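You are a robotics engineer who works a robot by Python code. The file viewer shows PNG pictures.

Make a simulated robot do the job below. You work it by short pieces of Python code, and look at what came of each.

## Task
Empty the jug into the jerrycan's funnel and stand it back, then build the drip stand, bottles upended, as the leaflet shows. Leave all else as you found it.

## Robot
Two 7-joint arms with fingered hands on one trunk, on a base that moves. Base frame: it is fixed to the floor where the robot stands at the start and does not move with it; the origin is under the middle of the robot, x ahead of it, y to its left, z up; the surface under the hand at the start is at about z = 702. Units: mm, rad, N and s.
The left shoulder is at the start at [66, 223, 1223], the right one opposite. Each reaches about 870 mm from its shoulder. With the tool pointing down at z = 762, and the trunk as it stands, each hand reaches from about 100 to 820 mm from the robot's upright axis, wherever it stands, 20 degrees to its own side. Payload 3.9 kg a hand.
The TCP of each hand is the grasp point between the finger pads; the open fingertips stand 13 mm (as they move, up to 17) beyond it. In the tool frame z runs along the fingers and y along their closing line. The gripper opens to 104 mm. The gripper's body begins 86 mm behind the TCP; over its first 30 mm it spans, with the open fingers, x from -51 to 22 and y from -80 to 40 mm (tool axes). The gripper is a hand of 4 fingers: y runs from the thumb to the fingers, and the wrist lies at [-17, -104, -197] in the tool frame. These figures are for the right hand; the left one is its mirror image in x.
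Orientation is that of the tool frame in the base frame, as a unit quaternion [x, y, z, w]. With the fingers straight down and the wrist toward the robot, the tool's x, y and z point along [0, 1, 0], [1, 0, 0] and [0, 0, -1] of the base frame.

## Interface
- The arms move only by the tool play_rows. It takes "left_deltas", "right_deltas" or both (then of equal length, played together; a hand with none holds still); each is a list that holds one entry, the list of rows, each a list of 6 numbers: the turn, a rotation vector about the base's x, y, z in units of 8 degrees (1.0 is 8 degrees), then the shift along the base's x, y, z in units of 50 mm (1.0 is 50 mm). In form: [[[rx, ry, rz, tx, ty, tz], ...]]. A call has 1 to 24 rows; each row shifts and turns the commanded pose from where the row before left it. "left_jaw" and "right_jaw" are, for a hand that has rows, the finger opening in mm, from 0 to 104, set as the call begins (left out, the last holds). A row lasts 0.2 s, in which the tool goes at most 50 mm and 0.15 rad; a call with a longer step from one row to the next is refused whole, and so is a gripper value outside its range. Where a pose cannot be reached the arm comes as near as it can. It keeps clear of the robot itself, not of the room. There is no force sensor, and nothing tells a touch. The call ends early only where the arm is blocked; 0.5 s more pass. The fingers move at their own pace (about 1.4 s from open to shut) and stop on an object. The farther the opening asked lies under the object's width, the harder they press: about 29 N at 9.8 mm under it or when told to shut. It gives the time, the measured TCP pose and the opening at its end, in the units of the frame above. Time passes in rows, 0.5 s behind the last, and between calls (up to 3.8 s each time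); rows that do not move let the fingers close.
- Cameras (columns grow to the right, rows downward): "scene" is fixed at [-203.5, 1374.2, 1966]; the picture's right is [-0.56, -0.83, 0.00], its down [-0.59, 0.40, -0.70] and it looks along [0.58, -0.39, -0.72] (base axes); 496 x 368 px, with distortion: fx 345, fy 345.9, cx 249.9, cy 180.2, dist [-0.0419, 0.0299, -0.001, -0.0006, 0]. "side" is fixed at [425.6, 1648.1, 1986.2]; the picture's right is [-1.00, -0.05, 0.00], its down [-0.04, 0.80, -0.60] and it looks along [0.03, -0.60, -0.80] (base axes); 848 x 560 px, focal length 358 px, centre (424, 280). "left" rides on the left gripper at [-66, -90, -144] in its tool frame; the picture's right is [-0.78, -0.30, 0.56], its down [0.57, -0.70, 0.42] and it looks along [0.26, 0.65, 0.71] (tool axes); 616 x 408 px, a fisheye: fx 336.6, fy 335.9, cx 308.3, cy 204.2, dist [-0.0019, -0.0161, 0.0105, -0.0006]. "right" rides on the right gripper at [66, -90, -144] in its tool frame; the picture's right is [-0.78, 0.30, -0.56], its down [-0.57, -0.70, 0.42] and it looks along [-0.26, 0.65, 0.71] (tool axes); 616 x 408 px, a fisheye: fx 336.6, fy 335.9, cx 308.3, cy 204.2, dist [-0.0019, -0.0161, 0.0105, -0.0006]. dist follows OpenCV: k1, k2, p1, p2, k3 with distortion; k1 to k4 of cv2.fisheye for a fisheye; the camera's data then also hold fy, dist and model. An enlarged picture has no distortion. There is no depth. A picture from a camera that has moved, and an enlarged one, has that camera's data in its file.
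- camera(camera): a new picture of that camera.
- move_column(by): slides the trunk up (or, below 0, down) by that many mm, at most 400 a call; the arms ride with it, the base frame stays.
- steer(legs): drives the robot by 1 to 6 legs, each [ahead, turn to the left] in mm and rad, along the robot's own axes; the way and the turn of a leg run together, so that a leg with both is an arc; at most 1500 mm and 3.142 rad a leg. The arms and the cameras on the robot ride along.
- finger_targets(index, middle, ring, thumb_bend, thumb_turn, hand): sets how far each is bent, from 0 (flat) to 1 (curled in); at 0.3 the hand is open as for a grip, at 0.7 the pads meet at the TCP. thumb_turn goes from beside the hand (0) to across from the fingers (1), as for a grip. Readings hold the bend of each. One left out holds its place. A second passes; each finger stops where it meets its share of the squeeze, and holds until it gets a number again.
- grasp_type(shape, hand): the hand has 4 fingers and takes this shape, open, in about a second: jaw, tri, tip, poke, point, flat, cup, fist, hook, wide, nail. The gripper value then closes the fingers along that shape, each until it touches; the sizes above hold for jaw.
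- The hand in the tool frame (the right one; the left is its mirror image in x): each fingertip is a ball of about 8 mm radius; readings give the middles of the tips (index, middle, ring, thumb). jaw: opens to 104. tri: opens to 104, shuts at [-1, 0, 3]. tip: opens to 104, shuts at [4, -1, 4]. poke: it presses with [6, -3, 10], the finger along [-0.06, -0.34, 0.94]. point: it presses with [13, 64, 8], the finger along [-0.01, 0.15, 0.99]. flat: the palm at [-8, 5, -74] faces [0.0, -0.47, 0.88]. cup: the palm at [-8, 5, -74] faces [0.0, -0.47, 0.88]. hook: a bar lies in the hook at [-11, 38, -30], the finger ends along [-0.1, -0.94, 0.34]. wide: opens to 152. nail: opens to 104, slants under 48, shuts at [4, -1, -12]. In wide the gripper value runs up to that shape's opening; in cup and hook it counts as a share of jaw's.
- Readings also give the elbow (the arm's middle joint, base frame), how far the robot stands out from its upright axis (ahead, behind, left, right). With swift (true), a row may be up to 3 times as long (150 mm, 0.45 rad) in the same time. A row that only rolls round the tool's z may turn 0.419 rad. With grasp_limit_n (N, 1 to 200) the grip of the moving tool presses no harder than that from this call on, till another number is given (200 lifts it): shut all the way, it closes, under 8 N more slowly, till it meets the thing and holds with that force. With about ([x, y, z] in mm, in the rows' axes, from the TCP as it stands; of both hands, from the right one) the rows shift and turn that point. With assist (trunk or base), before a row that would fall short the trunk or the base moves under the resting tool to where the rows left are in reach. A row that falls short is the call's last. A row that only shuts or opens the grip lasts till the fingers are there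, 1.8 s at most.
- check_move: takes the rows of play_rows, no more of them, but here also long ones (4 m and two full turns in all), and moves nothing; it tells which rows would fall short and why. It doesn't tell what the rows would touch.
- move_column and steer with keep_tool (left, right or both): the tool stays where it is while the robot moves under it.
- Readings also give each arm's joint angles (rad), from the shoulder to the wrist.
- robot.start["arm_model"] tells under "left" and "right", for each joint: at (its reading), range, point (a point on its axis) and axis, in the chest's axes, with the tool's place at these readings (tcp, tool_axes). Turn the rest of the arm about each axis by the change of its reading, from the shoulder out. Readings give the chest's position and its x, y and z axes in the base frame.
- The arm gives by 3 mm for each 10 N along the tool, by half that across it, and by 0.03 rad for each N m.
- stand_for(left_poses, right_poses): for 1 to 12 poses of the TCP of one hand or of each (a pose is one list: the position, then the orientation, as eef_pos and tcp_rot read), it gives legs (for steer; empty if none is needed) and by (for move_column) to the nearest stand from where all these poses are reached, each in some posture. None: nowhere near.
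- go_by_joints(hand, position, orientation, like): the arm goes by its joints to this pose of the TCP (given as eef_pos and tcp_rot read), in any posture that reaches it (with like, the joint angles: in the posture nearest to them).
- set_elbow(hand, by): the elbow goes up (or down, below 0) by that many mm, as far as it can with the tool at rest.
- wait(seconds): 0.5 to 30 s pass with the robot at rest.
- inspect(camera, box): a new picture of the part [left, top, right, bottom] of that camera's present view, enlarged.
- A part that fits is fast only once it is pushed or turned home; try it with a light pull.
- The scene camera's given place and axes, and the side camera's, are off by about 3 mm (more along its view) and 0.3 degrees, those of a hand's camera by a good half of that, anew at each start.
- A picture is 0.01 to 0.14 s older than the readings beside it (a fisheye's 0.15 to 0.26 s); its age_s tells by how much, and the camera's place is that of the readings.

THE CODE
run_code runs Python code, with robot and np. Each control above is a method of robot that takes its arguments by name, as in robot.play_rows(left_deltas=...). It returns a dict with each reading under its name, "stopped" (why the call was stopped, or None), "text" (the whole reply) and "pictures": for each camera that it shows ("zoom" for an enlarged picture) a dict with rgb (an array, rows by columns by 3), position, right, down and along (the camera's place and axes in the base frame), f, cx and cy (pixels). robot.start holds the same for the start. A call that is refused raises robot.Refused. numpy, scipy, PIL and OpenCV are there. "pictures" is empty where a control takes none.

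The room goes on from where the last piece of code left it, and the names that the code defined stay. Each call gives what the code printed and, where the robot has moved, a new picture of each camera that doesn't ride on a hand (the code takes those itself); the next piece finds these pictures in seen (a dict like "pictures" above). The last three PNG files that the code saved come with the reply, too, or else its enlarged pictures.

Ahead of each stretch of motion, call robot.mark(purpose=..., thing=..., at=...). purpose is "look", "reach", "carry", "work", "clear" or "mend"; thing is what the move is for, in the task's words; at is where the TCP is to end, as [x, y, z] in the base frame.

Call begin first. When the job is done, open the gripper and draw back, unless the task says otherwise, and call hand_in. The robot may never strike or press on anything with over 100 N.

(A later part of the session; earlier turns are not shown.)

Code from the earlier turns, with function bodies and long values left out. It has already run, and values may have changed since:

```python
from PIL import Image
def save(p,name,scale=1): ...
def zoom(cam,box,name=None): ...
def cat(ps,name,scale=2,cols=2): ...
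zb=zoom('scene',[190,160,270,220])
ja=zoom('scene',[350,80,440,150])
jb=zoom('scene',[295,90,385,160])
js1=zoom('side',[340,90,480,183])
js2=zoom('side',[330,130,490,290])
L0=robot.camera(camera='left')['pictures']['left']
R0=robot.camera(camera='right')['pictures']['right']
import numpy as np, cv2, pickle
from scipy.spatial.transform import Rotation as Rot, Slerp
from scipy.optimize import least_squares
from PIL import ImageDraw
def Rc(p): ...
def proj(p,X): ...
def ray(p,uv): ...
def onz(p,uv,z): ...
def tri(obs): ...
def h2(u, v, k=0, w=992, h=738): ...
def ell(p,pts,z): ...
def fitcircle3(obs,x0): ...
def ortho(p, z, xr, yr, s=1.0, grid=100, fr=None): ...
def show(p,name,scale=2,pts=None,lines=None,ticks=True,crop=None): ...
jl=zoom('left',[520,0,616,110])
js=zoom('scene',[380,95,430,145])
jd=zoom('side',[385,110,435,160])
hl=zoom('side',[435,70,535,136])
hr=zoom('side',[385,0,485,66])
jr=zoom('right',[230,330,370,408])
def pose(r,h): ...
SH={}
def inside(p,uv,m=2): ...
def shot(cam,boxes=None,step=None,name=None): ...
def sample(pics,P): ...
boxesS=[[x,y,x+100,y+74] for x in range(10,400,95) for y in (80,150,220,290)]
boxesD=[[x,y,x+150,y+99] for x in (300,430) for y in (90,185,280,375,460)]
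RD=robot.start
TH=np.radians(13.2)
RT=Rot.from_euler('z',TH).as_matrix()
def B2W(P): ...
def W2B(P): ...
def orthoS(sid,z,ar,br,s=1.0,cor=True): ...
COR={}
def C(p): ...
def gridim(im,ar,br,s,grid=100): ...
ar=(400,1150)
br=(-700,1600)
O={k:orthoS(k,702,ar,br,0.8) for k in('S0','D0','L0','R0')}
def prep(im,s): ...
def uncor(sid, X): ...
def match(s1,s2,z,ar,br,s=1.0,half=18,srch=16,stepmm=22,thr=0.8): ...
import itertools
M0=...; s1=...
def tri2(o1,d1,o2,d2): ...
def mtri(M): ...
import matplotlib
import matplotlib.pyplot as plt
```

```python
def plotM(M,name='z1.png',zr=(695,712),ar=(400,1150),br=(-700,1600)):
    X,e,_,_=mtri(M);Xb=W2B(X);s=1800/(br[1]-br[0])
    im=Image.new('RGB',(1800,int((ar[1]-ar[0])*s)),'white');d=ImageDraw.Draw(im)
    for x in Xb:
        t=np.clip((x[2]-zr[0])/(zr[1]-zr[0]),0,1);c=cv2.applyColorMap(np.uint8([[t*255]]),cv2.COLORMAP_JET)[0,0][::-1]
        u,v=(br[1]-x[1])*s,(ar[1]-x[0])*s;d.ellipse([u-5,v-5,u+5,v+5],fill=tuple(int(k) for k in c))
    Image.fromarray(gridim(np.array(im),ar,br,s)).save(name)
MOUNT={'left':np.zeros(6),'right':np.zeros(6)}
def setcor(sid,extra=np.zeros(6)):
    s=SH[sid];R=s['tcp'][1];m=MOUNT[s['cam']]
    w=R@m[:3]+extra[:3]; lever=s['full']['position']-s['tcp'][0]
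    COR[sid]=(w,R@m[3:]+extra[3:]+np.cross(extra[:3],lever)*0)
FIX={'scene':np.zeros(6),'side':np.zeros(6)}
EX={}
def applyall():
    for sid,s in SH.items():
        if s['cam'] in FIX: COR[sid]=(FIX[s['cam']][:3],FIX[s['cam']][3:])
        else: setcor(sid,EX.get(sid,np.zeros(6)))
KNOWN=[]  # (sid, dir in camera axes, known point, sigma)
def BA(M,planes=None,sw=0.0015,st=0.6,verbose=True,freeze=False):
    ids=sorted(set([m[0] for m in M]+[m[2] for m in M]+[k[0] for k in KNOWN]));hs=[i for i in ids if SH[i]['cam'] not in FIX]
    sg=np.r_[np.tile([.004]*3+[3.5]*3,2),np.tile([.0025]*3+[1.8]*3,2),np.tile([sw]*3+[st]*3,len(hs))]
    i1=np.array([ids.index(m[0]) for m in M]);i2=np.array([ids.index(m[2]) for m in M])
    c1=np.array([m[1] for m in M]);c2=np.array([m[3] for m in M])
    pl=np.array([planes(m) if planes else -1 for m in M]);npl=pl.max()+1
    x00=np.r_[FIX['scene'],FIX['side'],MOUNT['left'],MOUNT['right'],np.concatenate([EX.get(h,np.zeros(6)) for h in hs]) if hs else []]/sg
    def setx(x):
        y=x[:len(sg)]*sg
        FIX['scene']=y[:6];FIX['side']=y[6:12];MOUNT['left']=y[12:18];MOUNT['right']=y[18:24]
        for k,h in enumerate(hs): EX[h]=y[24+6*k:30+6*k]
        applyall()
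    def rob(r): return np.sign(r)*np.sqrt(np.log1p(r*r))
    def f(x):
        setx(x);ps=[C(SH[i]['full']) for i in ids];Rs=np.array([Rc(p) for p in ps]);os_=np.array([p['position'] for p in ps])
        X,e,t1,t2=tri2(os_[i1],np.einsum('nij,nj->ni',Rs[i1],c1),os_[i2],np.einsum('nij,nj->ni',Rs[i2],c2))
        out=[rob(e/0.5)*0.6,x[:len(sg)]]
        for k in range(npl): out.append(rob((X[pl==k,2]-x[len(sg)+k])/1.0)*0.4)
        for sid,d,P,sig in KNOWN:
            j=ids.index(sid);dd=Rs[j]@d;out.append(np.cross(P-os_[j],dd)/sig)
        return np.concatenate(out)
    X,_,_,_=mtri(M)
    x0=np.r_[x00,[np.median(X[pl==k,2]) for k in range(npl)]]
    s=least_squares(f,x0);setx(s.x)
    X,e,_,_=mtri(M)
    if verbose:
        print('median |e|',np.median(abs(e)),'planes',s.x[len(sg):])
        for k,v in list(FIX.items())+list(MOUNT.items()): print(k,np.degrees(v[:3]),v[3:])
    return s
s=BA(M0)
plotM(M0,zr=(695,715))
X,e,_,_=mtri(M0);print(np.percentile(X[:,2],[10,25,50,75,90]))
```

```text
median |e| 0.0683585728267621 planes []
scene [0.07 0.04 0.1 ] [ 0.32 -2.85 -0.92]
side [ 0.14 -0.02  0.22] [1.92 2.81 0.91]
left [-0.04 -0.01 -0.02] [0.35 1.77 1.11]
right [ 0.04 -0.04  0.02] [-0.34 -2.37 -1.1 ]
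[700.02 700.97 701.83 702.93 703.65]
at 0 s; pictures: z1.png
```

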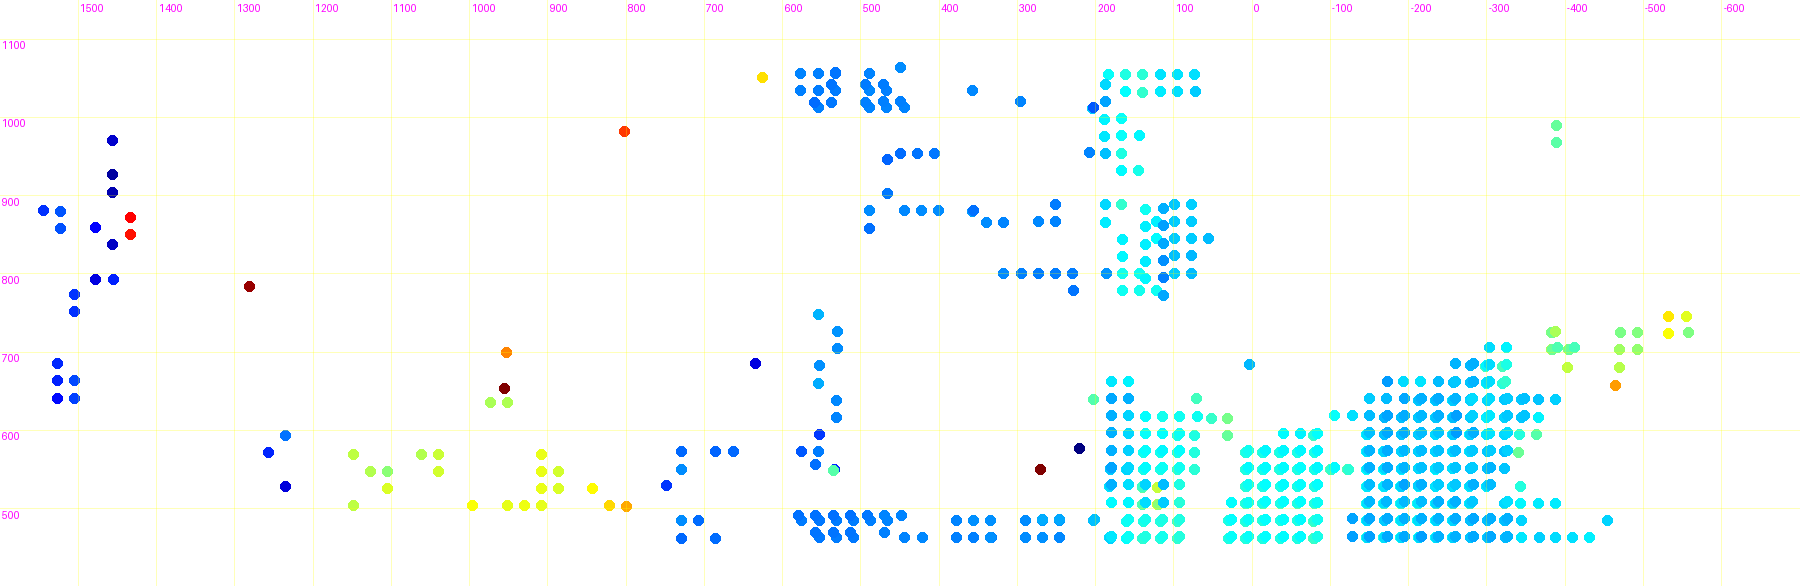

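```python
X,e,_,_=mtri(M0);Xb=W2B(X);lab={}
for m,x in zip(M0,Xb):
    lab[id(m)]=0 if (x[1]>220 and 694<x[2]<703) else (1 if (-330<x[1]<-130 and x[0]<660 and 699<x[2]<705) else -1)
s=BA(M0,planes=lambda m:lab.get(id(m),-1))
for p,sid in[(jl,'L0'),(jr,'R0'),(js,'S0'),(jd,'D0'),(ja,'S0'),(jb,'S0'),(js1,'D0'),(js2,'D0'),(hl,'D0'),(hr,'D0'),(s1 if isinstance(s1,dict) else js1,'D0'),(zb,'S0')]: p['sid']=sid
def px(q,sc): return ((q[0]+.5)/sc-.5,(q[1]+.5)/sc-.5)
def PX(L,sc): return [px(q,sc) for q in L]
# jug rim (middle of the rim bead), round part
o=[(C(jd),PX([(476,355),(500,290),(600,228),(765,204),(900,230),(990,295),(1011,350),(985,410),(900,463),(780,490)],2)),
   (C(js),PX([(680,146),(765,140),(900,163),(1020,215),(1100,290),(1116,345),(1080,408),(1000,438),(920,446),(800,430)],3)),
   (C(jr),PX([(862,470),(868,540),(850,630),(800,725),(720,792),(645,810),(570,790),(510,745)],2)),
   (C(jl),PX([(1220,275),(1100,293),(980,330),(880,380),(1100,555),(1200,523)],2))]
jr_,res=fitcircle3(o,[625,-235,905,66]);print(jr_,res)
print('spout',tri([(C(jd),px((506,462),2)),(C(jl),px((718,530),2))]))
ob=[(C(js),PX([(420,860),(445,905),(520,965),(620,992),(740,982)],3)),(C(jl),PX([(675,880),(690,912),(740,932),(850,933),(950,905)],2))]
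for p,q in ob: print(ell(p,q,702))
def f(x): return np.concatenate([np.hypot(*(ell(p,q,703)[:,:2]-jr_[:2]).T)-x[0] for p,q in ob])
s=least_squares(f,[50]);print('base r',s.x,f(s.x))
print('handle inner tip',tri([(C(jd),px((928,285),2)),(C(jr),px((730,765),2)),(C(js),px((1085,350),3))]))
print('handle top outer',onz(C(jr),px((780,920),2),895),onz(C(jr),px((745,985),2),880),onz(C(jr),px((815,920),2),880))
fa=[h2(*q,1) for q in [(1231,255),(1420,151),(1560,183),(1655,295),(1600,369),(1450,392),(1300,345),(1300,174)]]
fb=[h2(*q) for q in [(578,820),(830,668),(1071,820),(830,962),(660,712),(1000,712),(660,925),(1000,922)]]
fl=zoom('left',[305,90,435,215]);fl['sid']='L0';cat([fl],'z1.png',2,1)
print(fitcircle3([(C(jb),fa),(C(js1),fb)],[450,300,1150,80]))
# bottles near the jug
print('orange ring',tri([(C(jl),px((210,785),2)),(C(jd),px((322,770),2)),(C(ja),h2(227,330))]))
print('white ring',tri([(C(jl),px((265,625),2)),(C(jd),px((142,590),2)),(C(ja),h2(245,238))]))
print('blue bottle behind jug',tri([(C(js1),h2(725,50)),(C(R0|{'sid':'R0'}),px((795,741),2))]))
```

```text
median |e| 0.07175872217685766 planes [699.65 700.89]
scene [0.1  0.04 0.08] [ 0.37 -2.64 -0.54]
side [ 0.16 -0.03  0.23] [1.24 2.82 1.04]
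left [ 0.    0.03 -0.02] [0.15 2.2  0.82]
right [ 0.05 -0.02  0.03] [-0.2  -2.63 -0.68]
[ 638.54 -253.95  886.26   67.32] [-0.57 -0.41 -0.87 -1.   -0.87 -0.6   1.12  2.01  1.24  0.48  0.14  0.83  0.63  0.69  0.42  0.33  0.49 -0.6  -0.7  -1.76 -0.13  0.99  0.11 -0.63 -0.61 -0.31
 -0.64 -0.8  -0.12  0.69  0.72 -0.9   0.38  0.24]
spout (array([ 692. , -198.9,  884.1]), array([0.91, 0.91]))
[[ 669.72 -218.39  702.  ]
 [ 653.08 -208.57  702.  ]
 [ 625.06 -204.8   702.  ]
 [ 602.86 -217.59  702.  ]
 [ 587.92 -247.19  702.  ]]
[[ 671.25 -218.01  702.  ]
 [ 652.95 -206.06  702.  ]
 [ 630.93 -204.68  702.  ]
 [ 602.61 -219.51  702.  ]
 [ 589.61 -243.91  702.  ]]
base r [50.45] [-2.64 -1.8   1.89  1.84  1.43 -1.58  0.22  0.31  0.23  0.11]
handle inner tip (array([ 595.13, -303.7 ,  874.62]), array([0.37, 0.2 , 0.44]))
handle top outer [ 566.14 -315.18  895.  ] [ 553.38 -320.18  880.  ] [ 572.42 -335.57  880.  ]
(array([ 554.4 ,  448.57, 1161.46,   78.83]), array([ 1.16,  0.15,  0.39, -0.17,  0.07, -0.48, -0.16, -1.38,  0.83,  0.96, -0.36, -0.54, -0.34, -0.95, -0.8 ,  1.62]))
orange ring (array([714.5 , -16.16, 913.7 ]), array([1.63, 1.64, 2.23]))
white ring (array([765.63, -84.47, 916.48]), array([1.12, 1.2 , 2.24]))
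blue bottle behind jug (array([ 683.32, -445.09,  966.94]), array([0.16, 0.16]))
at 0 s; pictures: z1.png
```

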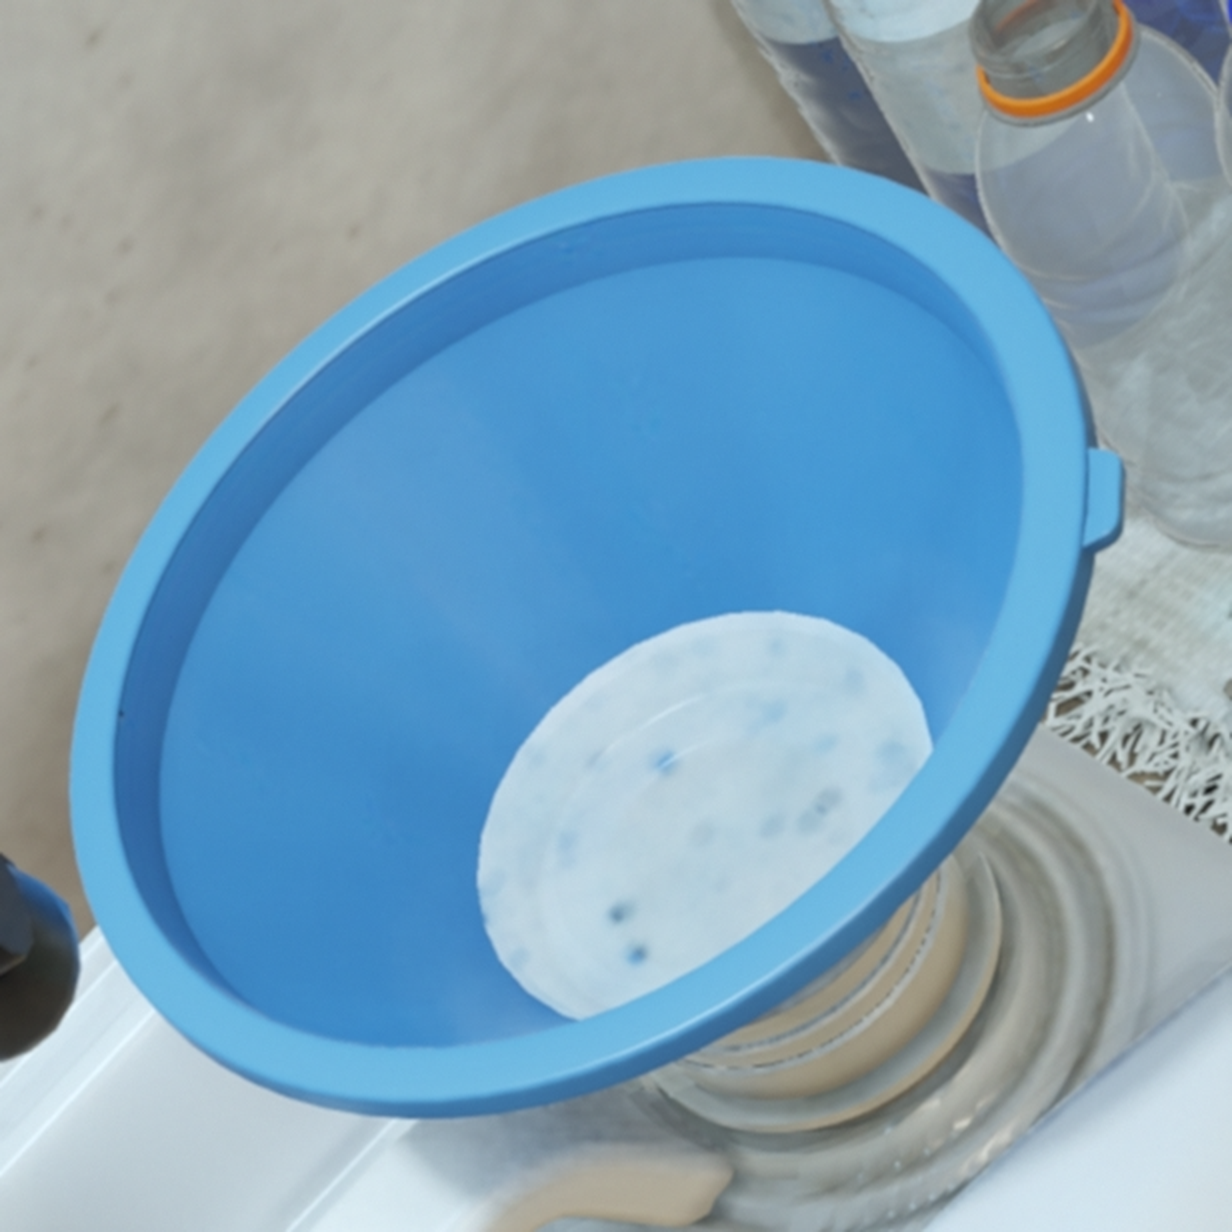

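```python
fl_o=PX([(72,790),(95,660),(200,470),(400,262),(600,180),(750,157),(900,182),(1020,275),(1080,400),(1070,600),(980,780),(800,935),(600,1060),(430,1100),(250,1070),(110,935)],2)
print(fitcircle3([(C(jb),fa),(C(js1),fb),(C(fl),fl_o)],[550,450,1160,80]))
AM=robot.start['arm_model']
def rotm(ax,a):
    K=np.array([[0,-ax[2],ax[1]],[ax[2],0,-ax[0]],[-ax[1],ax[0],0]]);return np.eye(3)+np.sin(a)*K+(1-np.cos(a))*K@K
ARM={h:dict(at=np.array(m['at']),rng=np.array(m['range']),pt=np.array(m['point']),ax=np.array(m['axis'])/np.linalg.norm(m['axis'],axis=1,keepdims=True),tcp=np.array(m['tcp']),R=np.array(m['tool_axes']).T) for h,m in AM.items()}
def fk(h,q,full=False):
    m=ARM[h];R=np.eye(3);t=np.zeros(3);pts=[];axs=[]
    for i in range(7):
        pts.append(R@m['pt'][i]+t);axs.append(R@m['ax'][i])
        Ri=rotm(m['ax'][i],q[i]-m['at'][i]);t=t+R@(m['pt'][i]-Ri@m['pt'][i]);R=R@Ri
    p=R@m['tcp']+t;Rr=R@m['R']
    return (p,Rr,np.array(pts),np.array(axs)) if full else (p,Rr)
def chest(r): return np.array(r['chest position']),np.array(r['chest axes']).T
def mkchest(x,y,z,hd): return np.array([x,y,z],float),Rot.from_euler('z',hd).as_matrix()
def ik(h,p,R,ch,q0,it=40,cen=0.05):
    m=ARM[h];pc=ch[1].T@(np.array(p)-ch[0]);Rk=ch[1].T@R;q=np.array(q0,float);mid=m['rng'].mean(1);hw=(m['rng'][:,1]-m['rng'][:,0])/2
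    for k in range(it):
        pp,RR,pts,axs=fk(h,q,True)
        e=np.r_[(pc-pp)/300,Rot.from_matrix(Rk@RR.T).as_rotvec()]
        J=np.r_[np.cross(axs,pp-pts).T/300,axs.T]
        Ji=J.T@np.linalg.inv(J@J.T+1e-3*np.eye(6));u=(q-mid)/hw
        dq=Ji@e-(np.eye(7)-Ji@J)@(cen*u**3*3 if k<it-6 else 0*u)
        dq*=min(1,0.3/max(np.abs(dq).max(),1e-9))
        q=np.clip(q+dq,m['rng'][:,0]+.02,m['rng'][:,1]-.02)
    pp,RR,pts,axs=fk(h,q,True)
    err=np.linalg.norm(pc-pp)+300*np.linalg.norm(Rot.from_matrix(Rk@RR.T).as_rotvec())
    return q,err,pts@ch[1].T+ch[0]
def margin(h,q): m=ARM[h];return np.minimum(q-m['rng'][:,0],m['rng'][:,1]-q).min()
def ikall(h,p,R,ch,n=12,seed=0):
    rs=np.random.RandomState(seed);m=ARM[h];out=[]
    for k in range(n):
        q,e,pts=ik(h,p,R,ch,m['rng'][:,0]+(m['rng'][:,1]-m['rng'][:,0])*(0.15+0.7*rs.rand(7)),it=60)
        if e<3 and all(np.abs(q-o[0]).max()>0.5 for o in out): out.append((q,margin(h,q),pts[3]))
    return sorted(out,key=lambda o:-o[1])
def RZ(d): return Rot.from_euler('z',d,degrees=True).as_matrix()
def RAX(ax,d): ax=np.array(ax,float);return rotm(ax/np.linalg.norm(ax),np.radians(d))
def frame(z,y):
    z=np.array(z,float);z/=np.linalg.norm(z);y=np.array(y,float);y=y-z*(y@z);y/=np.linalg.norm(y);return np.array([np.cross(y,z),y,z]).T
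def dirv(d): return np.array([np.cos(np.radians(d)),np.sin(np.radians(d)),0])
UP=np.array([0,0,1.])
JUG=np.array([638.5,-254,702]);FUN=np.array([554,449,1161.])
Rg=frame(dirv(-75),dirv(15));pg=JUG+[0,0,95]+8*dirv(-75)
print(Rg)
for z in(1222,1100,1000,900):
    print(z);[print('  ',o) for o in ikall('left',pg,Rg,mkchest(0,0,z,0))]
lip=Rg.T@(np.array([692,-199,885])-pg);print('lip in tool',lip)
def pourpose(yaw,tilt,L):
    R=RAX(np.cross(UP,dirv(46+yaw)),tilt)@RZ(yaw)@Rg;return L-R@lip,R
for yaw in(20,40,60):
  for z in(1222,1050):
    for tilt in(0,60,120):
        p,R=pourpose(yaw,tilt,FUN+[0,0,50]-15*dirv(46+yaw))
        print(yaw,z,tilt,p);[print('     ',o) for o in ikall('left',p,R,mkchest(0,0,z,0),8)[:2]]
```

```text
(array([ 555.08,  448.84, 1161.81,   78.68]), array([ 0.73, -0.6 ,  0.19,  0.61,  1.2 ,  0.47,  0.17, -2.26,  0.24,  0.81,  0.5 , -0.13, -0.92, -0.5 , -0.94,  2.43,  0.71,  0.08, -1.67,  2.5 ,  0.5 ,
        0.64,  0.68, -0.26, -0.17,  0.03, -0.16, -3.56, -1.22, -0.12,  0.2 , -0.19]))
[[ 0.    0.97  0.26]
 [ 0.    0.26 -0.97]
 [-1.    0.    0.  ]]
1222
1100
   (array([ 1.  , -0.02, -1.43,  0.56, -1.58, -0.55, -1.88]), np.float64(0.3775486868932998), array([311.74, 146.71, 939.95]))
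   (array([ 0.7 , -0.09, -0.83,  1.01,  1.79,  0.27,  0.25]), np.float64(0.3093671376861524), array([265.01, 151.09, 889.29]))
   (array([ 0.52, -0.34, -0.48,  0.96,  1.  ,  0.07,  0.56]), np.float64(0.06448858281474312), array([214.84, 100.7 , 875.61]))
1000
   (array([ 1.19,  0.2 , -1.58,  1.01, -0.96, -0.61, -2.29]), np.float64(0.6040590026392512), array([352.7 , 195.47, 892.79]))
   (array([ 0.68, -0.07, -0.72,  0.96, -1.74, -0.16, -2.55]), np.float64(0.335901152960079), array([266.29, 161.28, 787.33]))
   (array([ 1.  ,  0.19, -1.09,  1.29,  2.55,  0.51, -0.02]), np.float64(0.313091554144036), array([333.56, 206.29, 855.72]))
900
   (array([ 1.57,  0.34, -1.83,  1.29, -0.53, -0.73, -2.29]), np.float64(0.7167970440408418), array([380.38, 203.19, 906.65]))
   (array([ 0.59, -0.29, -0.58,  1.27, -0.45, -0.33,  2.13]), np.float64(0.11286357280586662), array([230.58, 108.14, 681.52]))
   (array([ 0.62, -0.22, -0.33,  1.3 , -2.84,  0.34, -1.79]), np.float64(0.020000000000000018), array([248.04, 130.31, 683.62]))
lip in tool [-88.    65.91 -47.28]
20 1222 0 [ 521.03  358.76 1123.  ]
      (array([-0.23,  0.44,  0.51,  1.92, -1.43,  0.73, -2.65]), np.float64(0.3539886312584266), array([ 26.15, 358.13, 968.45]))
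      (array([-0.9 ,  1.58,  0.53,  1.91, -2.18, -0.4 , -1.  ]), np.float64(0.25592471803124006), array([  15.59,  507.83, 1251.94]))
20 1222 60 [ 506.47  326.07 1237.02]
      (array([-0.32,  0.8 ,  0.59,  2.17, -1.56,  0.68, -1.02]), np.float64(0.33990259845412973), array([  10.52,  440.56, 1038.31]))
20 1222 120 [ 539.35  399.93 1325.02]
      (array([-0.17,  1.12,  0.67,  1.91, -1.2 ,  0.8 , -0.03]), np.float64(0.6074780689736072), array([  57.96,  491.99, 1113.23]))
      (array([-0.02,  0.93,  0.72,  2.28,  1.52, -0.99, -2.69]), np.float64(0.23020487714847304), array([  86.91,  467.18, 1065.71]))
20 1050 0 [ 521.03  358.76 1123.  ]
      (array([-0.14,  0.91,  0.67,  1.98, -1.48,  0.73, -2.05]), np.float64(0.534525863740287), array([ 59.18, 463.51, 887.63]))
      (array([ 0.11,  0.57,  0.66,  2.36,  1.15, -1.1 ,  1.45]), np.float64(0.15525612857494364), array([125.92, 393.77, 821.45]))
20 1050 60 [ 506.47  326.07 1237.02]
      (array([-0.12,  1.27,  0.8 ,  2.02, -1.45,  0.83, -0.62]), np.float64(0.49070577913340907), array([ 70.56, 505.67, 983.5 ]))
      (array([ 1.81,  2.39, -1.65,  2.2 , -0.55,  0.3 , -1.27]), np.float64(0.1734521404890068), array([ -24.35,  478.13, 1123.51]))
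20 1050 120 [ 539.35  399.93 1325.02]
      (array([ 0.09,  1.56,  0.66,  1.61, -1.03,  0.91,  0.15]), np.float64(0.9074215868670197), array([ 100.99,  511.37, 1069.06]))
      (array([ 0.43,  1.3 ,  0.65,  1.99,  1.63, -1.16, -2.49]), np.float64(0.508937668875153), array([ 158.86,  499.12, 1014.87]))
40 1222 0 [ 553.88  352.93 1123.  ]
      (array([-0.61,  1.67,  0.05,  2.06, -1.  , -0.67, -2.17]), np.float64(0.44905239213456927), array([  50.17,  511.31, 1249.66]))
      (array([-0.28,  0.53,  0.43,  2.1 , -2.23,  0.4 , -1.81]), np.float64(0.4142757418620495), array([ 12.3 , 378.35, 983.03]))
40 1222 60 [ 551.38  317.23 1237.02]
      (array([-0.1 ,  0.76,  0.47,  2.32, -2.44,  0.85, -0.26]), np.float64(0.19006548538405266), array([  69.06,  431.74, 1020.18]))
      (array([-0.58,  1.56,  0.31,  2.37, -0.26, -0.62, -1.89]), np.float64(0.1447089126320007), array([  38.24,  511.79, 1228.29]))
40 1222 120 [ 557.02  397.88 1325.02]
      (array([-0.2 ,  1.27,  0.7 ,  2.06, -1.87,  0.68,  0.74]), np.float64(0.450520615940174), array([  58.27,  504.89, 1153.18]))
      (array([ 1.22,  2.31, -1.25,  2.14, -1.21, -0.03,  0.58]), np.float64(0.25581291600136424), array([   1.04,  467.93, 1356.27]))
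40 1050 0 [ 553.88  352.93 1123.  ]
      (array([-0.13,  1.04,  0.65,  2.17, -2.26,  0.74, -1.22]), np.float64(0.33967259174773234), array([ 64.37, 481.2 , 917.27]))
      (array([ 0.68,  2.39, -0.98,  2.24, -0.78, -0.49, -1.81]), np.float64(0.175284834222178), array([  19.35,  441.85, 1233.15]))
40 1050 60 [ 551.38  317.23 1237.02]
      (array([-0.05,  1.55,  0.71,  2.1 , -2.03,  0.87,  0.14]), np.float64(0.4107785727781881), array([  87.88,  512.55, 1063.83]))
      (array([ 1.43,  2.19, -0.98,  2.18, -1.93,  0.53,  0.4 ]), np.float64(0.3313114650629454), array([  26.89,  479.9 , 1175.18]))
40 1050 120 [ 557.02  397.88 1325.02]
      (array([ 0.06,  1.69,  0.71,  1.73, -1.55,  0.83,  0.74]), np.float64(0.7864162516210391), array([  95.35,  507.09, 1105.72]))
      (array([ 1.46,  2.14, -0.97,  1.83, -1.19,  0.53,  0.63]), np.float64(0.42389815603971037), array([  38.82,  483.07, 1173.83]))
60 1222 0 [ 586.74  358.68 1123.  ]
      (array([-0.04, -0.04,  0.1 ,  2.16, -0.49, -0.59,  1.95]), np.float64(0.35290288693076066), array([ 87.2 , 214.02, 932.2 ]))
      (array([ 0.55,  1.71, -1.16,  2.19, -0.52, -1.2 , -2.49]), np.float64(0.32251409938945086), array([ 129.62,  506.93, 1254.45]))
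60 1222 60 [ 596.61  324.28 1237.02]
      (array([ 0.59,  1.65, -0.82,  2.34, -0.1 , -1.21, -1.85]), np.float64(0.17460713966655828), array([ 146.06,  504.1 , 1249.93]))
      (array([ 0.31, -0.25,  0.09,  2.24, -0.5 , -1.01,  2.66]), np.float64(0.1512805222389868), array([180.42, 147.46, 962.39]))
60 1222 120 [ 574.32  401.99 1325.02]
      (array([-0.01,  1.55,  0.49,  2.15, -2.45,  0.97,  1.51]), np.float64(0.36748359365032535), array([  95.33,  512.25, 1230.43]))
      (array([ 1.27,  2.06, -0.95,  2.22, -2.44,  0.79,  1.91]), np.float64(0.29179838174650863), array([  65.18,  486.59, 1345.79]))
60 1050 0 [ 586.74  358.68 1123.  ]
      (array([ 0.41,  0.14,  0.18,  2.29, -0.3 , -1.17,  1.78]), np.float64(0.2258752727201947), array([217.77, 258.33, 799.49]))
      (array([ 0.6 ,  2.07, -0.77,  2.36, -0.01, -1.02, -2.66]), np.float64(0.1568889203707946), array([  78.73,  484.06, 1178.83]))
60 1050 60 [ 596.61  324.28 1237.02]
      (array([-0.07,  2.2 ,  0.54,  1.99, -2.22,  0.98,  0.88]), np.float64(0.3640762529335215), array([ 101.67,  447.93, 1231.03]))
      (array([-0.01,  2.17,  0.23,  2.25,  0.56, -1.01, -1.89]), np.float64(0.2596191420408873), array([  99.92,  457.94, 1218.34]))
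60 1050 120 [ 574.32  401.99 1325.02]
      (array([ 1.38,  1.88, -0.65,  1.84, -1.99,  0.98,  1.32]), np.float64(0.6690112359514635), array([ 108.37,  488.24, 1171.27]))
      (array([ 0.09,  2.01,  0.57,  1.75, -1.92,  0.9 ,  1.34]), np.float64(0.5540872684162927), array([  91.52,  476.81, 1190.14]))
at 0 s; pictures: none, as the robot has not moved
```

```python
CUR={'scene':'S0','side':'D0','left':'L0','right':'R0'}
def cur(cam):
    if cam not in CUR:
        sid=shot(cam,boxes=[]); 
        if cam in('left','right'): SH[sid]['tcp']=pose(RD,cam)
        CUR[cam]=sid; applyall()
    return CUR[cam]
def tiles(cam):
    sid=cur(cam)
    if cam in('left','right') and not SH[sid].get('tiled'):
        for x in (0,152,304,456):
            for y in (0,124,248):
                if (cam=='left' and x==0 and y==248) or (cam=='right' and x==456 and y==248): continue
                q=zoom(cam,[x,y,x+160,y+160]);q['sid']=sid;q['cam']=cam;SH[sid]['pics'].append(q)
        SH[sid]['tiled']=True
    return sid
def vcam(sid,X,w,n=800,up=None,asp=1.0):
    p=SH[sid]['full'];pc=C(p);d=np.array(X,float)-pc['position'];D=np.linalg.norm(d);d/=D
    if up is None: up=UP if d[2]>-0.93 else B2W([1,0,0])
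    r=np.cross(d,up);r/=np.linalg.norm(r);dn=np.cross(d,r)
    Rw=Rot.from_rotvec(COR[sid][0]).as_matrix().T
    v=dict(position=p['position'],right=Rw@r,down=Rw@dn,along=Rw@d,f=n*D/w,cx=(n-1)/2,cy=(int(n*asp)-1)/2,sid=sid,cam=SH[sid]['cam'])
    return v
def render(v,pics,n,m):
    u,vv=np.meshgrid(np.arange(n),np.arange(m))
    d=np.stack([(u.ravel()-v['cx'])/v['f'],(vv.ravel()-v['cy'])/v['f'],np.ones(u.size)],1)@Rc(v).T
    im,ok=sample(pics,v['position']+d*500);v['rgb']=im.reshape(m,n,3);return v
def look(cam,X,w,n=800,up=None,asp=1.0):
    sid=cur(cam) if cam in ('left','right','scene','side') else cam
    v=vcam(sid,X,w,n,up,asp);m=int(n*asp);p=SH[sid]['full'];cam_=SH[sid]['cam']
    if CUR.get(cam_)==sid:
        e=np.array([[a,b] for a in np.linspace(0,n,5) for b in np.linspace(0,m,5)])
        P=v['position']+np.c_[(e[:,0]-v['cx'])/v['f'],(e[:,1]-v['cy'])/v['f'],np.ones(len(e))]@Rc(v).T*500
        uv=proj(p,P);H,W=p['rgb'].shape[:2]
        x0,y0=np.maximum(uv.min(0)-1,0);x1,y1=np.minimum(uv.max(0)+1,[W,H])
        if x1-x0>4 and y1-y0>4:
            lim={'scene':(90,66),'side':(150,99)}.get(cam_,(125,125))
            nx=min(3,int(np.ceil((x1-x0)/lim[0])));ny=min(3,int(np.ceil((y1-y0)/lim[1])))
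            for i in range(nx):
                for j in range(ny):
                    b=[max(0,x0+(x1-x0)*i/nx-3),max(0,y0+(y1-y0)*j/ny-3),min(W,x0+(x1-x0)*(i+1)/nx+3),min(H,y0+(y1-y0)*(j+1)/ny+3)]
                    try:
                        q=zoom(cam_,[int(round(t)) for t in b]);q['sid']=sid;q['cam']=cam_;SH[sid]['pics'].append(q)
                    except robot.Refused as ex: print('zoom refused',ex)
    pf=dict(p);pf['f']=p['f']
    return render(v,SH[sid]['pics']+[p],n,m)
def draw(v,lines=None,pts=None,col=(255,0,0,220),gain=1.0):
    im=Image.fromarray(np.clip(v['rgb'].astype(float)*gain,0,255).astype(np.uint8));d=ImageDraw.Draw(im,'RGBA');p=C(v)
    if lines is not None:
        for L in lines: d.line([tuple(q) for q in proj(p,L)],fill=col,width=1)
    if pts is not None:
        for q in proj(p,pts): d.line([q[0]-4,q[1],q[0]+4,q[1]],fill=(255,0,255,255));d.line([q[0],q[1]-4,q[0],q[1]+4],fill=(255,0,255,255))
    return np.array(im)
def T(*obs):  # triangulate (view,u,v)
    X,e=tri([(C(v),(a,b)) for v,a,b in obs]);return W2B(X),e.max()
def Z(v,a,b,z): return W2B(onz(C(v),(a,b),z))
V={}
V['bs']=look('scene',B2W([535,800,715]),190,950,up=B2W([1,0,0]));V['bd']=look('side',B2W([535,800,715]),190,950,up=B2W([1,0,0]))
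V['bs2']=look('scene',B2W([535,1170,715]),190,950,up=B2W([1,0,0]));V['bd2']=look('side',B2W([535,1170,715]),190,950,up=B2W([1,0,0]))
cat([V['bs2'],V['bs'],V['bd2'],V['bd']],'z1.png',1,2)
V['cd']=look('side',[400,-700,700],1000,900);V['cr']=look('right',[400,-700,700],1000,900)
cat([V['cd'],V['cr']],'z2.png',1,2)
```

```text
at 0 s; pictures: z1.png, z2.png
```

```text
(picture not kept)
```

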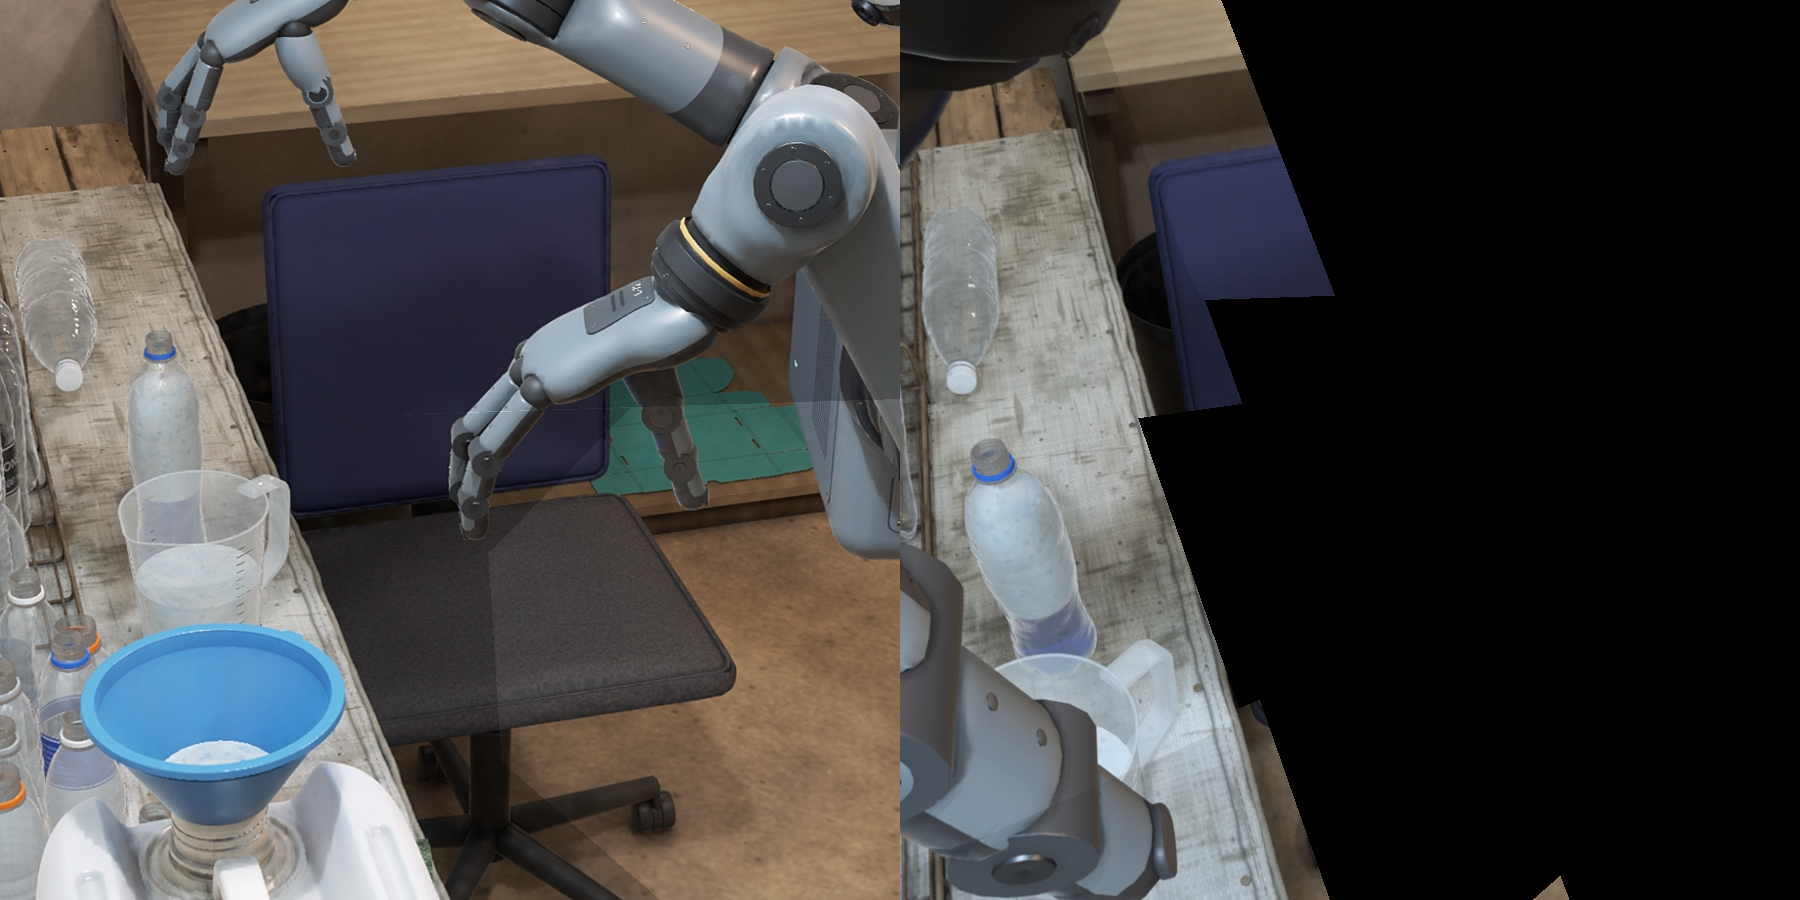

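```python
def T2(n1,p1,n2,p2,o1=(0,0),o2=(0,0)):
    X,e=T((V[n1],p1[0]-o1[0],p1[1]-o1[1]),(V[n2],p2[0]-o2[0],p2[1]-o2[1]));return np.r_[X,e]
print('chair back top', tri([(C(V['cd']),(266,190)),(C(V['cr']),(1152-900,168))]))
print('left socket inner')
for a,b in[((331,221),(345,1245)),((396,223),(409,1242)),((334,662),(353,1703)),((399,664),(414,1699)),((217,187),(211,1126)),((219,803),(225,1762)),((475,397),(473,1338)),((476,586),(476,1533)),((647,291),(645,1205)),((656,713),(648,1641))]: print(T2('bs2',a,'bd2',b,(0,0),(0,950)))
print('right socket inner')
for a,b in[((1515,215),(1524,1204)),((1573,222),(1581,1197)),((1523,657),(1528,1658)),((1581,663),(1584,1651)),((1587,806),(1573,1701)),((1365,366),(1365,1320)),((1368,556),(1369,1517)),((1201,226),(1205,1212)),((1203,659),(1211,1657))]: print(T2('bs',a,'bd',b,(950,0),(950,950)))
for k,X,w in[('p',[790,680,820],330),('t',[670,960,725],230),('u',[670,630,725],200),('e',[715,1400,720],230)]:
    V[k+'s']=look('scene',B2W(X),w,950,up=B2W([1,0,0]) if k!='p' else UP);V[k+'d']=look('side',B2W(X),w,950,up=B2W([1,0,0]) if k!='p' else UP)
cat([V['ts'],V['us'],V['td'],V['ud']],'z1.png',1,2)
cat([V['es'],V['ps'],V['ed'],V['pd']],'z2.png',1,2)
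```

```text
chair back top (array([ 613.26, -998.91,  887.16]), array([0.2, 0.2]))
left socket inner
[ 577.16 1203.2   741.79    0.07]
[ 577.31 1190.42  742.34    0.05]
[ 486.12 1202.12  742.57    0.07]
[ 486.24 1189.62  742.79    0.12]
[ 596.15 1221.65  706.99    0.05]
[ 466.8  1219.71  706.91    0.09]
[ 552.18 1169.6   712.69    0.09]
[ 512.33 1169.24  712.94    0.1 ]
[ 577.4  1133.79  711.67    0.08]
[ 487.86 1132.92  712.56    0.04]
right socket inner
[582.48 792.71 742.02   0.01]
[582.93 779.74 741.9    0.04]
[491.37 791.39 741.92   0.1 ]
[491.56 778.81 742.24   0.  ]
[472.78 760.38 706.78   0.16]
[556.81 812.15 712.65   0.08]
[517.   811.71 713.38   0.07]
[581.15 848.22 713.06   0.03]
[491.87 846.88 712.48   0.17]
at 0 s; pictures: z1.png, z2.png
```

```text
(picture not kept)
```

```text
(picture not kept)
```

```python
print('shelf right')
for a,b in[((371,298),(373,1257)),((374,605),(378,1589)),((265,320),(269,1301)),((319,326),(323,1297)),((266,556),(273,1558)),((321,562),(328,1555)),((61,412),(71,1441))]: print(T2('ts',a,'td',b,(0,0),(0,950)))
print('shelf left')
for a,b in[((315,499),(317,1468)),((371,533),(373,1505)),((428,532),(430,1504)),((641,646),(638,1628))]: print(T2('es',a,'ed',b,(0,0),(0,950)))
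print('top plate left')
for a,b in[((315,81),(310,988)),((316,368),(315,1322)),((396,221),(396,1154)),((628,218),(633,1150)),((502,222),(504,1153)),((754,215),(762,1147)),((752,55),(752,935)),((781,823),(767,1804))]: print(T2('es',a,'ed',b,(0,0),(0,950)))
print('plate right corner',T2('ts',(369,166),'td',(371,1111),(0,0),(0,950)))
print('tray corners(outer, rounded)')
for a,b in[((481,286),(485,1251)),((484,598),(494,1591))]: print(T2('ts',a,'td',b,(0,0),(0,950)))
for a,b in[((1518,250),(1519,1200)),((1523,606),(1524,1594))]: print(T2('us',a,'ud',b,(950,0),(950,950)))
print('posts')
for a,b in[((1466,154),(1390,1121)),((1297,285),(1393,1316)),((1546,531),(1520,1408)),((1567,514),(1519,1382)),((1391,663),(1526,1596)),((1413,645),(1526,1569)),((1519,267),(1482,1187)),((1389,183),(1301,1191)),((1354,403),(1486,1383)),((1221,308),(1301,1387)),((1541,677),(1516,1540)),((1392,808),(1524,1722)),((1211,423),(1417,1481)),((1094,510),(1086,1664))]: print(T2('ps',a,'pd',b,(950,0),(950,950)))
for k,X,w in[('f',[970,800,760],330),('g',[830,880,800],330)]:
    V[k+'s']=look('scene',B2W(X),w,950,up=UP);V[k+'d']=look('side',B2W(X),w,950,up=UP)
cat([V['fs'],V['gs'],V['fd'],V['gd']],'z1.png',1,2)
```

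```text
shelf right
[711.46 987.77 728.26   0.1 ]
[631.5  986.4  727.93   0.16]
[ 701.65 1014.54  728.33    0.09]
[ 702.2  1000.73  728.08    0.02]
[ 640.3  1013.61  728.47    0.25]
[640.41 999.89 728.93   0.04]
[ 670.18 1064.65  728.93    0.12]
shelf left
[ 705.21 1438.42  727.25    0.19]
[ 696.19 1424.91  727.02    0.21]
[ 696.34 1411.2   727.09    0.17]
[ 665.97 1360.67  727.39    0.27]
top plate left
[ 820.14 1439.85  727.89    0.26]
[ 740.34 1438.72  727.44    0.32]
[ 780.53 1419.37  727.79    0.18]
[ 781.42 1362.22  726.89    0.09]
[ 780.73 1393.29  726.51    0.16]
[ 782.09 1331.07  726.82    0.08]
[ 833.55 1331.12  715.6     0.91]
[ 622.21 1328.41  723.25    0.31]
plate right corner [746.36 988.84 729.49   0.01]
tray corners(outer, rounded)
[712.99 963.71 740.24   0.18]
[631.28 962.73 741.67   0.53]
[717.68 617.6  742.23   0.27]
[635.47 619.98 747.41   0.22]
posts
[801.18 648.7  947.27   0.1 ]
[800.06 728.45 947.     0.16]
[755.98 654.16 794.5    0.5 ]
[756.12 642.95 794.38   0.24]
[755.18 733.08 793.07   0.43]
[754.99 722.35 793.51   0.32]
[770.88 654.81 920.16   0.03]
[830.83 654.56 917.42   0.37]
[770.4  733.01 916.97   0.29]
[829.72 735.12 918.61   0.11]
[755.93 654.41 710.75   0.68]
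[754.25 734.11 710.84   0.25]
[792.66 775.59 924.12   0.13]
[910.41 730.14 744.19   0.01]
at 0 s; pictures: z1.png
```

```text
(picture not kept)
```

```python
def FC(obs,x0):
    x,res=fitcircle3([(C(V[n]),[(a-o[0],b-o[1]) for a,b in pts]) for n,o,pts in obs],np.r_[B2W(x0[:3]),x0[3]]);return np.r_[W2B(x[:3]),x[3],np.abs(res).max()]
print('orange f',FC([('fs',(0,0),[(157,452),(252,378),(347,445),(252,523)]),('fd',(0,950),[(310,1450),(401,1530),(220,1500),(375,1585)])],[1020,870,790,34]))
print('red f',FC([('gs',(950,0),[(1557,509),(1647,585),(1557,665),(1475,555)]),('gd',(950,950),[(1473,1415),(1565,1335),(1650,1385),(1500,1470)])],[790,850,790,34]))
print('yellow f',FC([('gs',(950,0),[(1053,452),(1145,372),(1085,505),(1140,521)]),('gd',(950,950),[(1093,1606),(1189,1519),(1285,1606),(1189,1692)])],[910,950,790,34]))
print('green f',FC([('ps',(950,0),[(1140,335),(1228,266),(1190,390),(1275,275)]),('fd',(0,950),[(639,1094),(731,1019),(823,1094),(731,1171)])],[910,650,790,34]))
print('blue b',T2('gs',(1239,336),'gd',(1402,1437),(950,0),(950,950)),'orange b',T2('gs',(1381,479),'gd',(1636,1437),(950,0),(950,950)),'red b',T2('gs',(1750,176),'gd',(1556,980),(950,0),(950,950)))
print('holes',T2('fs',(736,525),'fd',(685,1319),(0,0),(0,950)),T2('fs',(569,618),'fd',(642,1489),(0,0),(0,950)),Z(V['fd'],598,1668-950,744))
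print('rack edges',Z(V['gd'],1152-950,1500-950,744),Z(V['gd'],1262-950,1500-950,744),Z(V['gd'],1248-950,1745-950,744),Z(V['gd'],1131-950,1745-950,744))
print('cap',Z(V['gd'],1133-950,1468-950,725),Z(V['gd'],1152-950,1437-950,725))
for k,X,w in[('h',[1030,850,900],330),('i',[930,760,725],330)]:
    V[k+'s']=look('scene',B2W(X),w,950,up=UP);V[k+'d']=look('side',B2W(X),w,950,up=UP)
V['k1']=look('side',B2W([905,660,735]),90,950,up=UP);V['k2']=look('side',B2W([920,885,725]),90,950,up=UP)
cat([V['hs'],V['k1'],V['hd'],V['k2']],'z1.png',1,2)
```

```text
orange f [1013.66  862.93  772.71   32.55    1.23]
red f [781.05 857.91 771.49  32.52   1.07]
yellow f [907.11 946.16 783.64  33.04   0.29]
green f [910.87 658.4  784.83  32.76   0.83]
blue b [832.84 950.33 924.03   0.25] orange b [760.3  945.71 923.73   0.37] red b [792.55 776.2  923.96   0.41]
holes [909.84 730.82 745.53   0.05] [909.28 802.18 744.41   0.03] [908.22 874.05 744.  ]
rack edges [927.87 886.84 744.  ] [888.34 884.49 744.  ] [885.65 980.18 744.  ] [926.34 982.6  744.  ]
cap [938.12 864.62 725.  ] [932.34 851.39 725.  ]
at 0 s; pictures: z1.png
```

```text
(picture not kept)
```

```python
from scipy.ndimage import gaussian_filter1d
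CMD={h:pose(RD,h) for h in('left','right')}
LOG=[]
def upd(r,resync=()):
    global RD
    RD=r;CUR.clear();LOG.append({k:v for k,v in r.items() if k!='pictures'})
    for h in resync: CMD[h]=pose(r,h)
    if r.get('stopped'): print('STOPPED:',r['stopped'])
    return r
def rv(R): return Rot.from_matrix(R).as_rotvec()
def dense(poses,n=40):
    P=[];Q=[]
    for (p0,R0),(p1,R1) in zip(poses[:-1],poses[1:]):
        w=rv(R1@R0.T);L=max(np.linalg.norm(np.array(p1)-p0),300*np.linalg.norm(w));k=max(1,int(L/2))
        for t in np.arange(k)/k: P.append(np.array(p0)*(1-t)+np.array(p1)*t);Q.append((Rot.from_rotvec(w*t)*Rot.from_matrix(R0)).as_quat())
    P.append(np.array(poses[-1][0],float));Q.append(Rot.from_matrix(poses[-1][1]).as_quat())
    Q=np.array(Q)
    for i in range(1,len(Q)):
        if Q[i]@Q[i-1]<0:Q[i]*=-1
    return np.array(P),Q
def smooth(A,sig):
    if sig<=0 or len(A)<3: return A
    k=min(len(A)-1,int(4*sig)+1);E=np.r_[2*A[0]-A[k:0:-1],A,2*A[-1]-A[-2:-k-2:-1]]
    return gaussian_filter1d(E,sig,axis=0,mode='nearest',truncate=k/sig if k<4*sig else 4)[k:-k]
def path(start,way,v=42,w=0.13,blend=15,acc=0.3,v0=0.0,v1=0.0,n=None,slow_end=None,slow_start=None):
    P,Q=dense([start]+list(way));P=smooth(P,blend/2);Q=smooth(Q,blend/2);Q/=np.linalg.norm(Q,axis=1,keepdims=True)
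    Rs=Rot.from_quat(Q);dl=np.linalg.norm(np.diff(P,axis=0),axis=1);dw=(Rs[1:]*Rs[:-1].inv()).magnitude()
    ds=np.maximum(np.maximum(dl/v,dw/w),1e-6);s=np.r_[0,np.cumsum(ds)];S=s[-1]
    ss=np.linspace(0,S,800);mid=(ss[1:]+ss[:-1])/2
    sp=np.minimum(1,np.minimum(np.sqrt(v0**2+2*acc*mid),np.sqrt(v1**2+2*acc*(S-mid))))
    l=np.interp(mid,s,np.r_[0,np.cumsum(dl)]);Lt=dl.sum()
    if slow_end: sp=np.minimum(sp,np.sqrt((slow_end[1]/v)**2+2*acc*np.maximum(0,Lt-l-slow_end[0])/v))
    if slow_start: sp=np.minimum(sp,np.sqrt((slow_start[1]/v)**2+2*acc*np.maximum(0,l-slow_start[0])/v))
    t=np.r_[0,np.cumsum(np.diff(ss)/sp)];N=max(int(np.ceil(t[-1]-0.05)),1,n or 0)
    sk=np.interp(np.arange(1,N+1)/N*t[-1],t,ss);sl=Slerp(s,Rs)
    out=[(np.array([np.interp(x,s,P[:,i]) for i in range(3)]),sl(min(x,S)).as_matrix()) for x in sk]
    out[-1]=(np.array(way[-1][0],float),way[-1][1]);return out
def torows(start,poses):
    out=[];p0,R0=start
    for p,R in poses:
        out.append([float(x) for x in np.r_[np.degrees(rv(R@R0.T))/8,(p-p0)/50]]);p0,R0=p,R
    return out
def chk(h,poses,start=None):
    st=start or CMD[h];k=int(np.ceil(len(poses)/24));ps=poses[k-1::k]
    if ps[-1] is not poses[-1]: ps=ps[:23]+[poses[-1]]
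    r=robot.check_move(**{h+'_deltas':[torows(st,ps)]});return r['text']
def status(hs=('left','right')):
    for h in hs:
        p,R=pose(RD,h)
        print(h,'B',W2B(p),'err',W2B(p-CMD[h][0]),np.degrees(W2B(rv(R@CMD[h][1].T))),'gap',RD[h+'_finger_gap'],'q',np.array(RD[h+'_joint angles']),'elb',W2B(RD[h+'_elbow']))
    print('t',RD['time'],'chest',W2B(RD['chest position']),'base',RD['robot x, y, heading'])
def play(left=None,right=None,lj=None,rj=None,**kw):
    n=max(len(left or []),len(right or []));ps={}
    for h,x in(('left',left),('right',right)):
        if x: ps[h]=list(x)+[x[-1]]*(n-len(x))
    k=int(np.ceil(n/24));edges=np.linspace(0,n,k+1).round().astype(int)
    for c in range(k):
        a=dict(kw)
        for h in ps:
            a[h+'_deltas']=[torows(CMD[h],ps[h][edges[c]:edges[c+1]])]
            j=lj if h=='left' else rj
            if j is not None and c==0: a[h+'_jaw']=j
        r=upd(robot.play_rows(**a))
        for h in ps: CMD[h]=ps[h][edges[c+1]-1]
        if r.get('stopped'): print(r['text']);break
    return r
def mark(purpose,thing,at): robot.mark(purpose=purpose,thing=thing,at=[float(x) for x in at])
def quat(R): return [float(x) for x in Rot.from_matrix(R).as_quat()]
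DOWN=frame([0,0,-1],[1,0,0])
Rpark=RZ(25)@RAX([0,1,0],-30)@DOWN;ppark=np.array([400,-290,1120.])
pr=path(CMD['right'],[(ppark,Rpark)]);print(len(pr));print(chk('right',pr))
print(ikall('right',ppark,Rpark,chest(RD)))
Rmid=RZ(25)@RAX(dirv(15),15)@Rg;pmid=np.array([530,30,1290.]);print(Rmid)
for o in ikall('left',pmid,Rmid,chest(RD),24): print(o)
```

```text
14
right hand would fall short: row 11, 12, 13, 14 (row 11: joint 7 at its end (1 is at the shoulder); short by 9.0 mm and 0.017 rad; another posture of the arm reaches the last pose; with assist the robot looks for a place from which the rows are in reach)
right fingertips at the last pose, as now bent (base frame): [[443.0, -258.0, 1147.0], [454.0, -278.0, 1147.0], [462.0, -301.0, 1150.0], [354.0, -313.0, 1089.0]]
[(array([-0.76,  0.96,  0.83,  2.38, -1.4 ,  0.75,  2.72]), np.float64(0.1341170985382476), array([ -78.36, -456.01, 1122.67])), (array([ 2.45,  0.11,  2.23,  2.44, -1.15, -1.78, -2.32]), np.float64(0.07476823899706897), array([ 281.32, -118.12, 1448.18]))]
[[-0.17  0.77  0.62]
 [ 0.2   0.64 -0.74]
 [-0.97  0.   -0.26]]
(array([ 1.5 ,  1.37, -0.91,  2.35, -2.37,  1.22, -0.4 ]), np.float64(0.16668218730265894), array([ 251.09,  447.48, 1319.08]))
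(array([ 0.6 ,  0.05, -0.45,  2.39, -0.24, -1.62,  1.8 ]), np.float64(0.1247061764828512), array([261.19, 204.9 , 997.32]))
(array([ 0.8 ,  0.72, -0.61,  2.47,  0.13, -1.56,  2.4 ]), np.float64(0.04145037005210117), array([ 295.73,  370.94, 1094.11]))
at 0 s; pictures: scene, side
```

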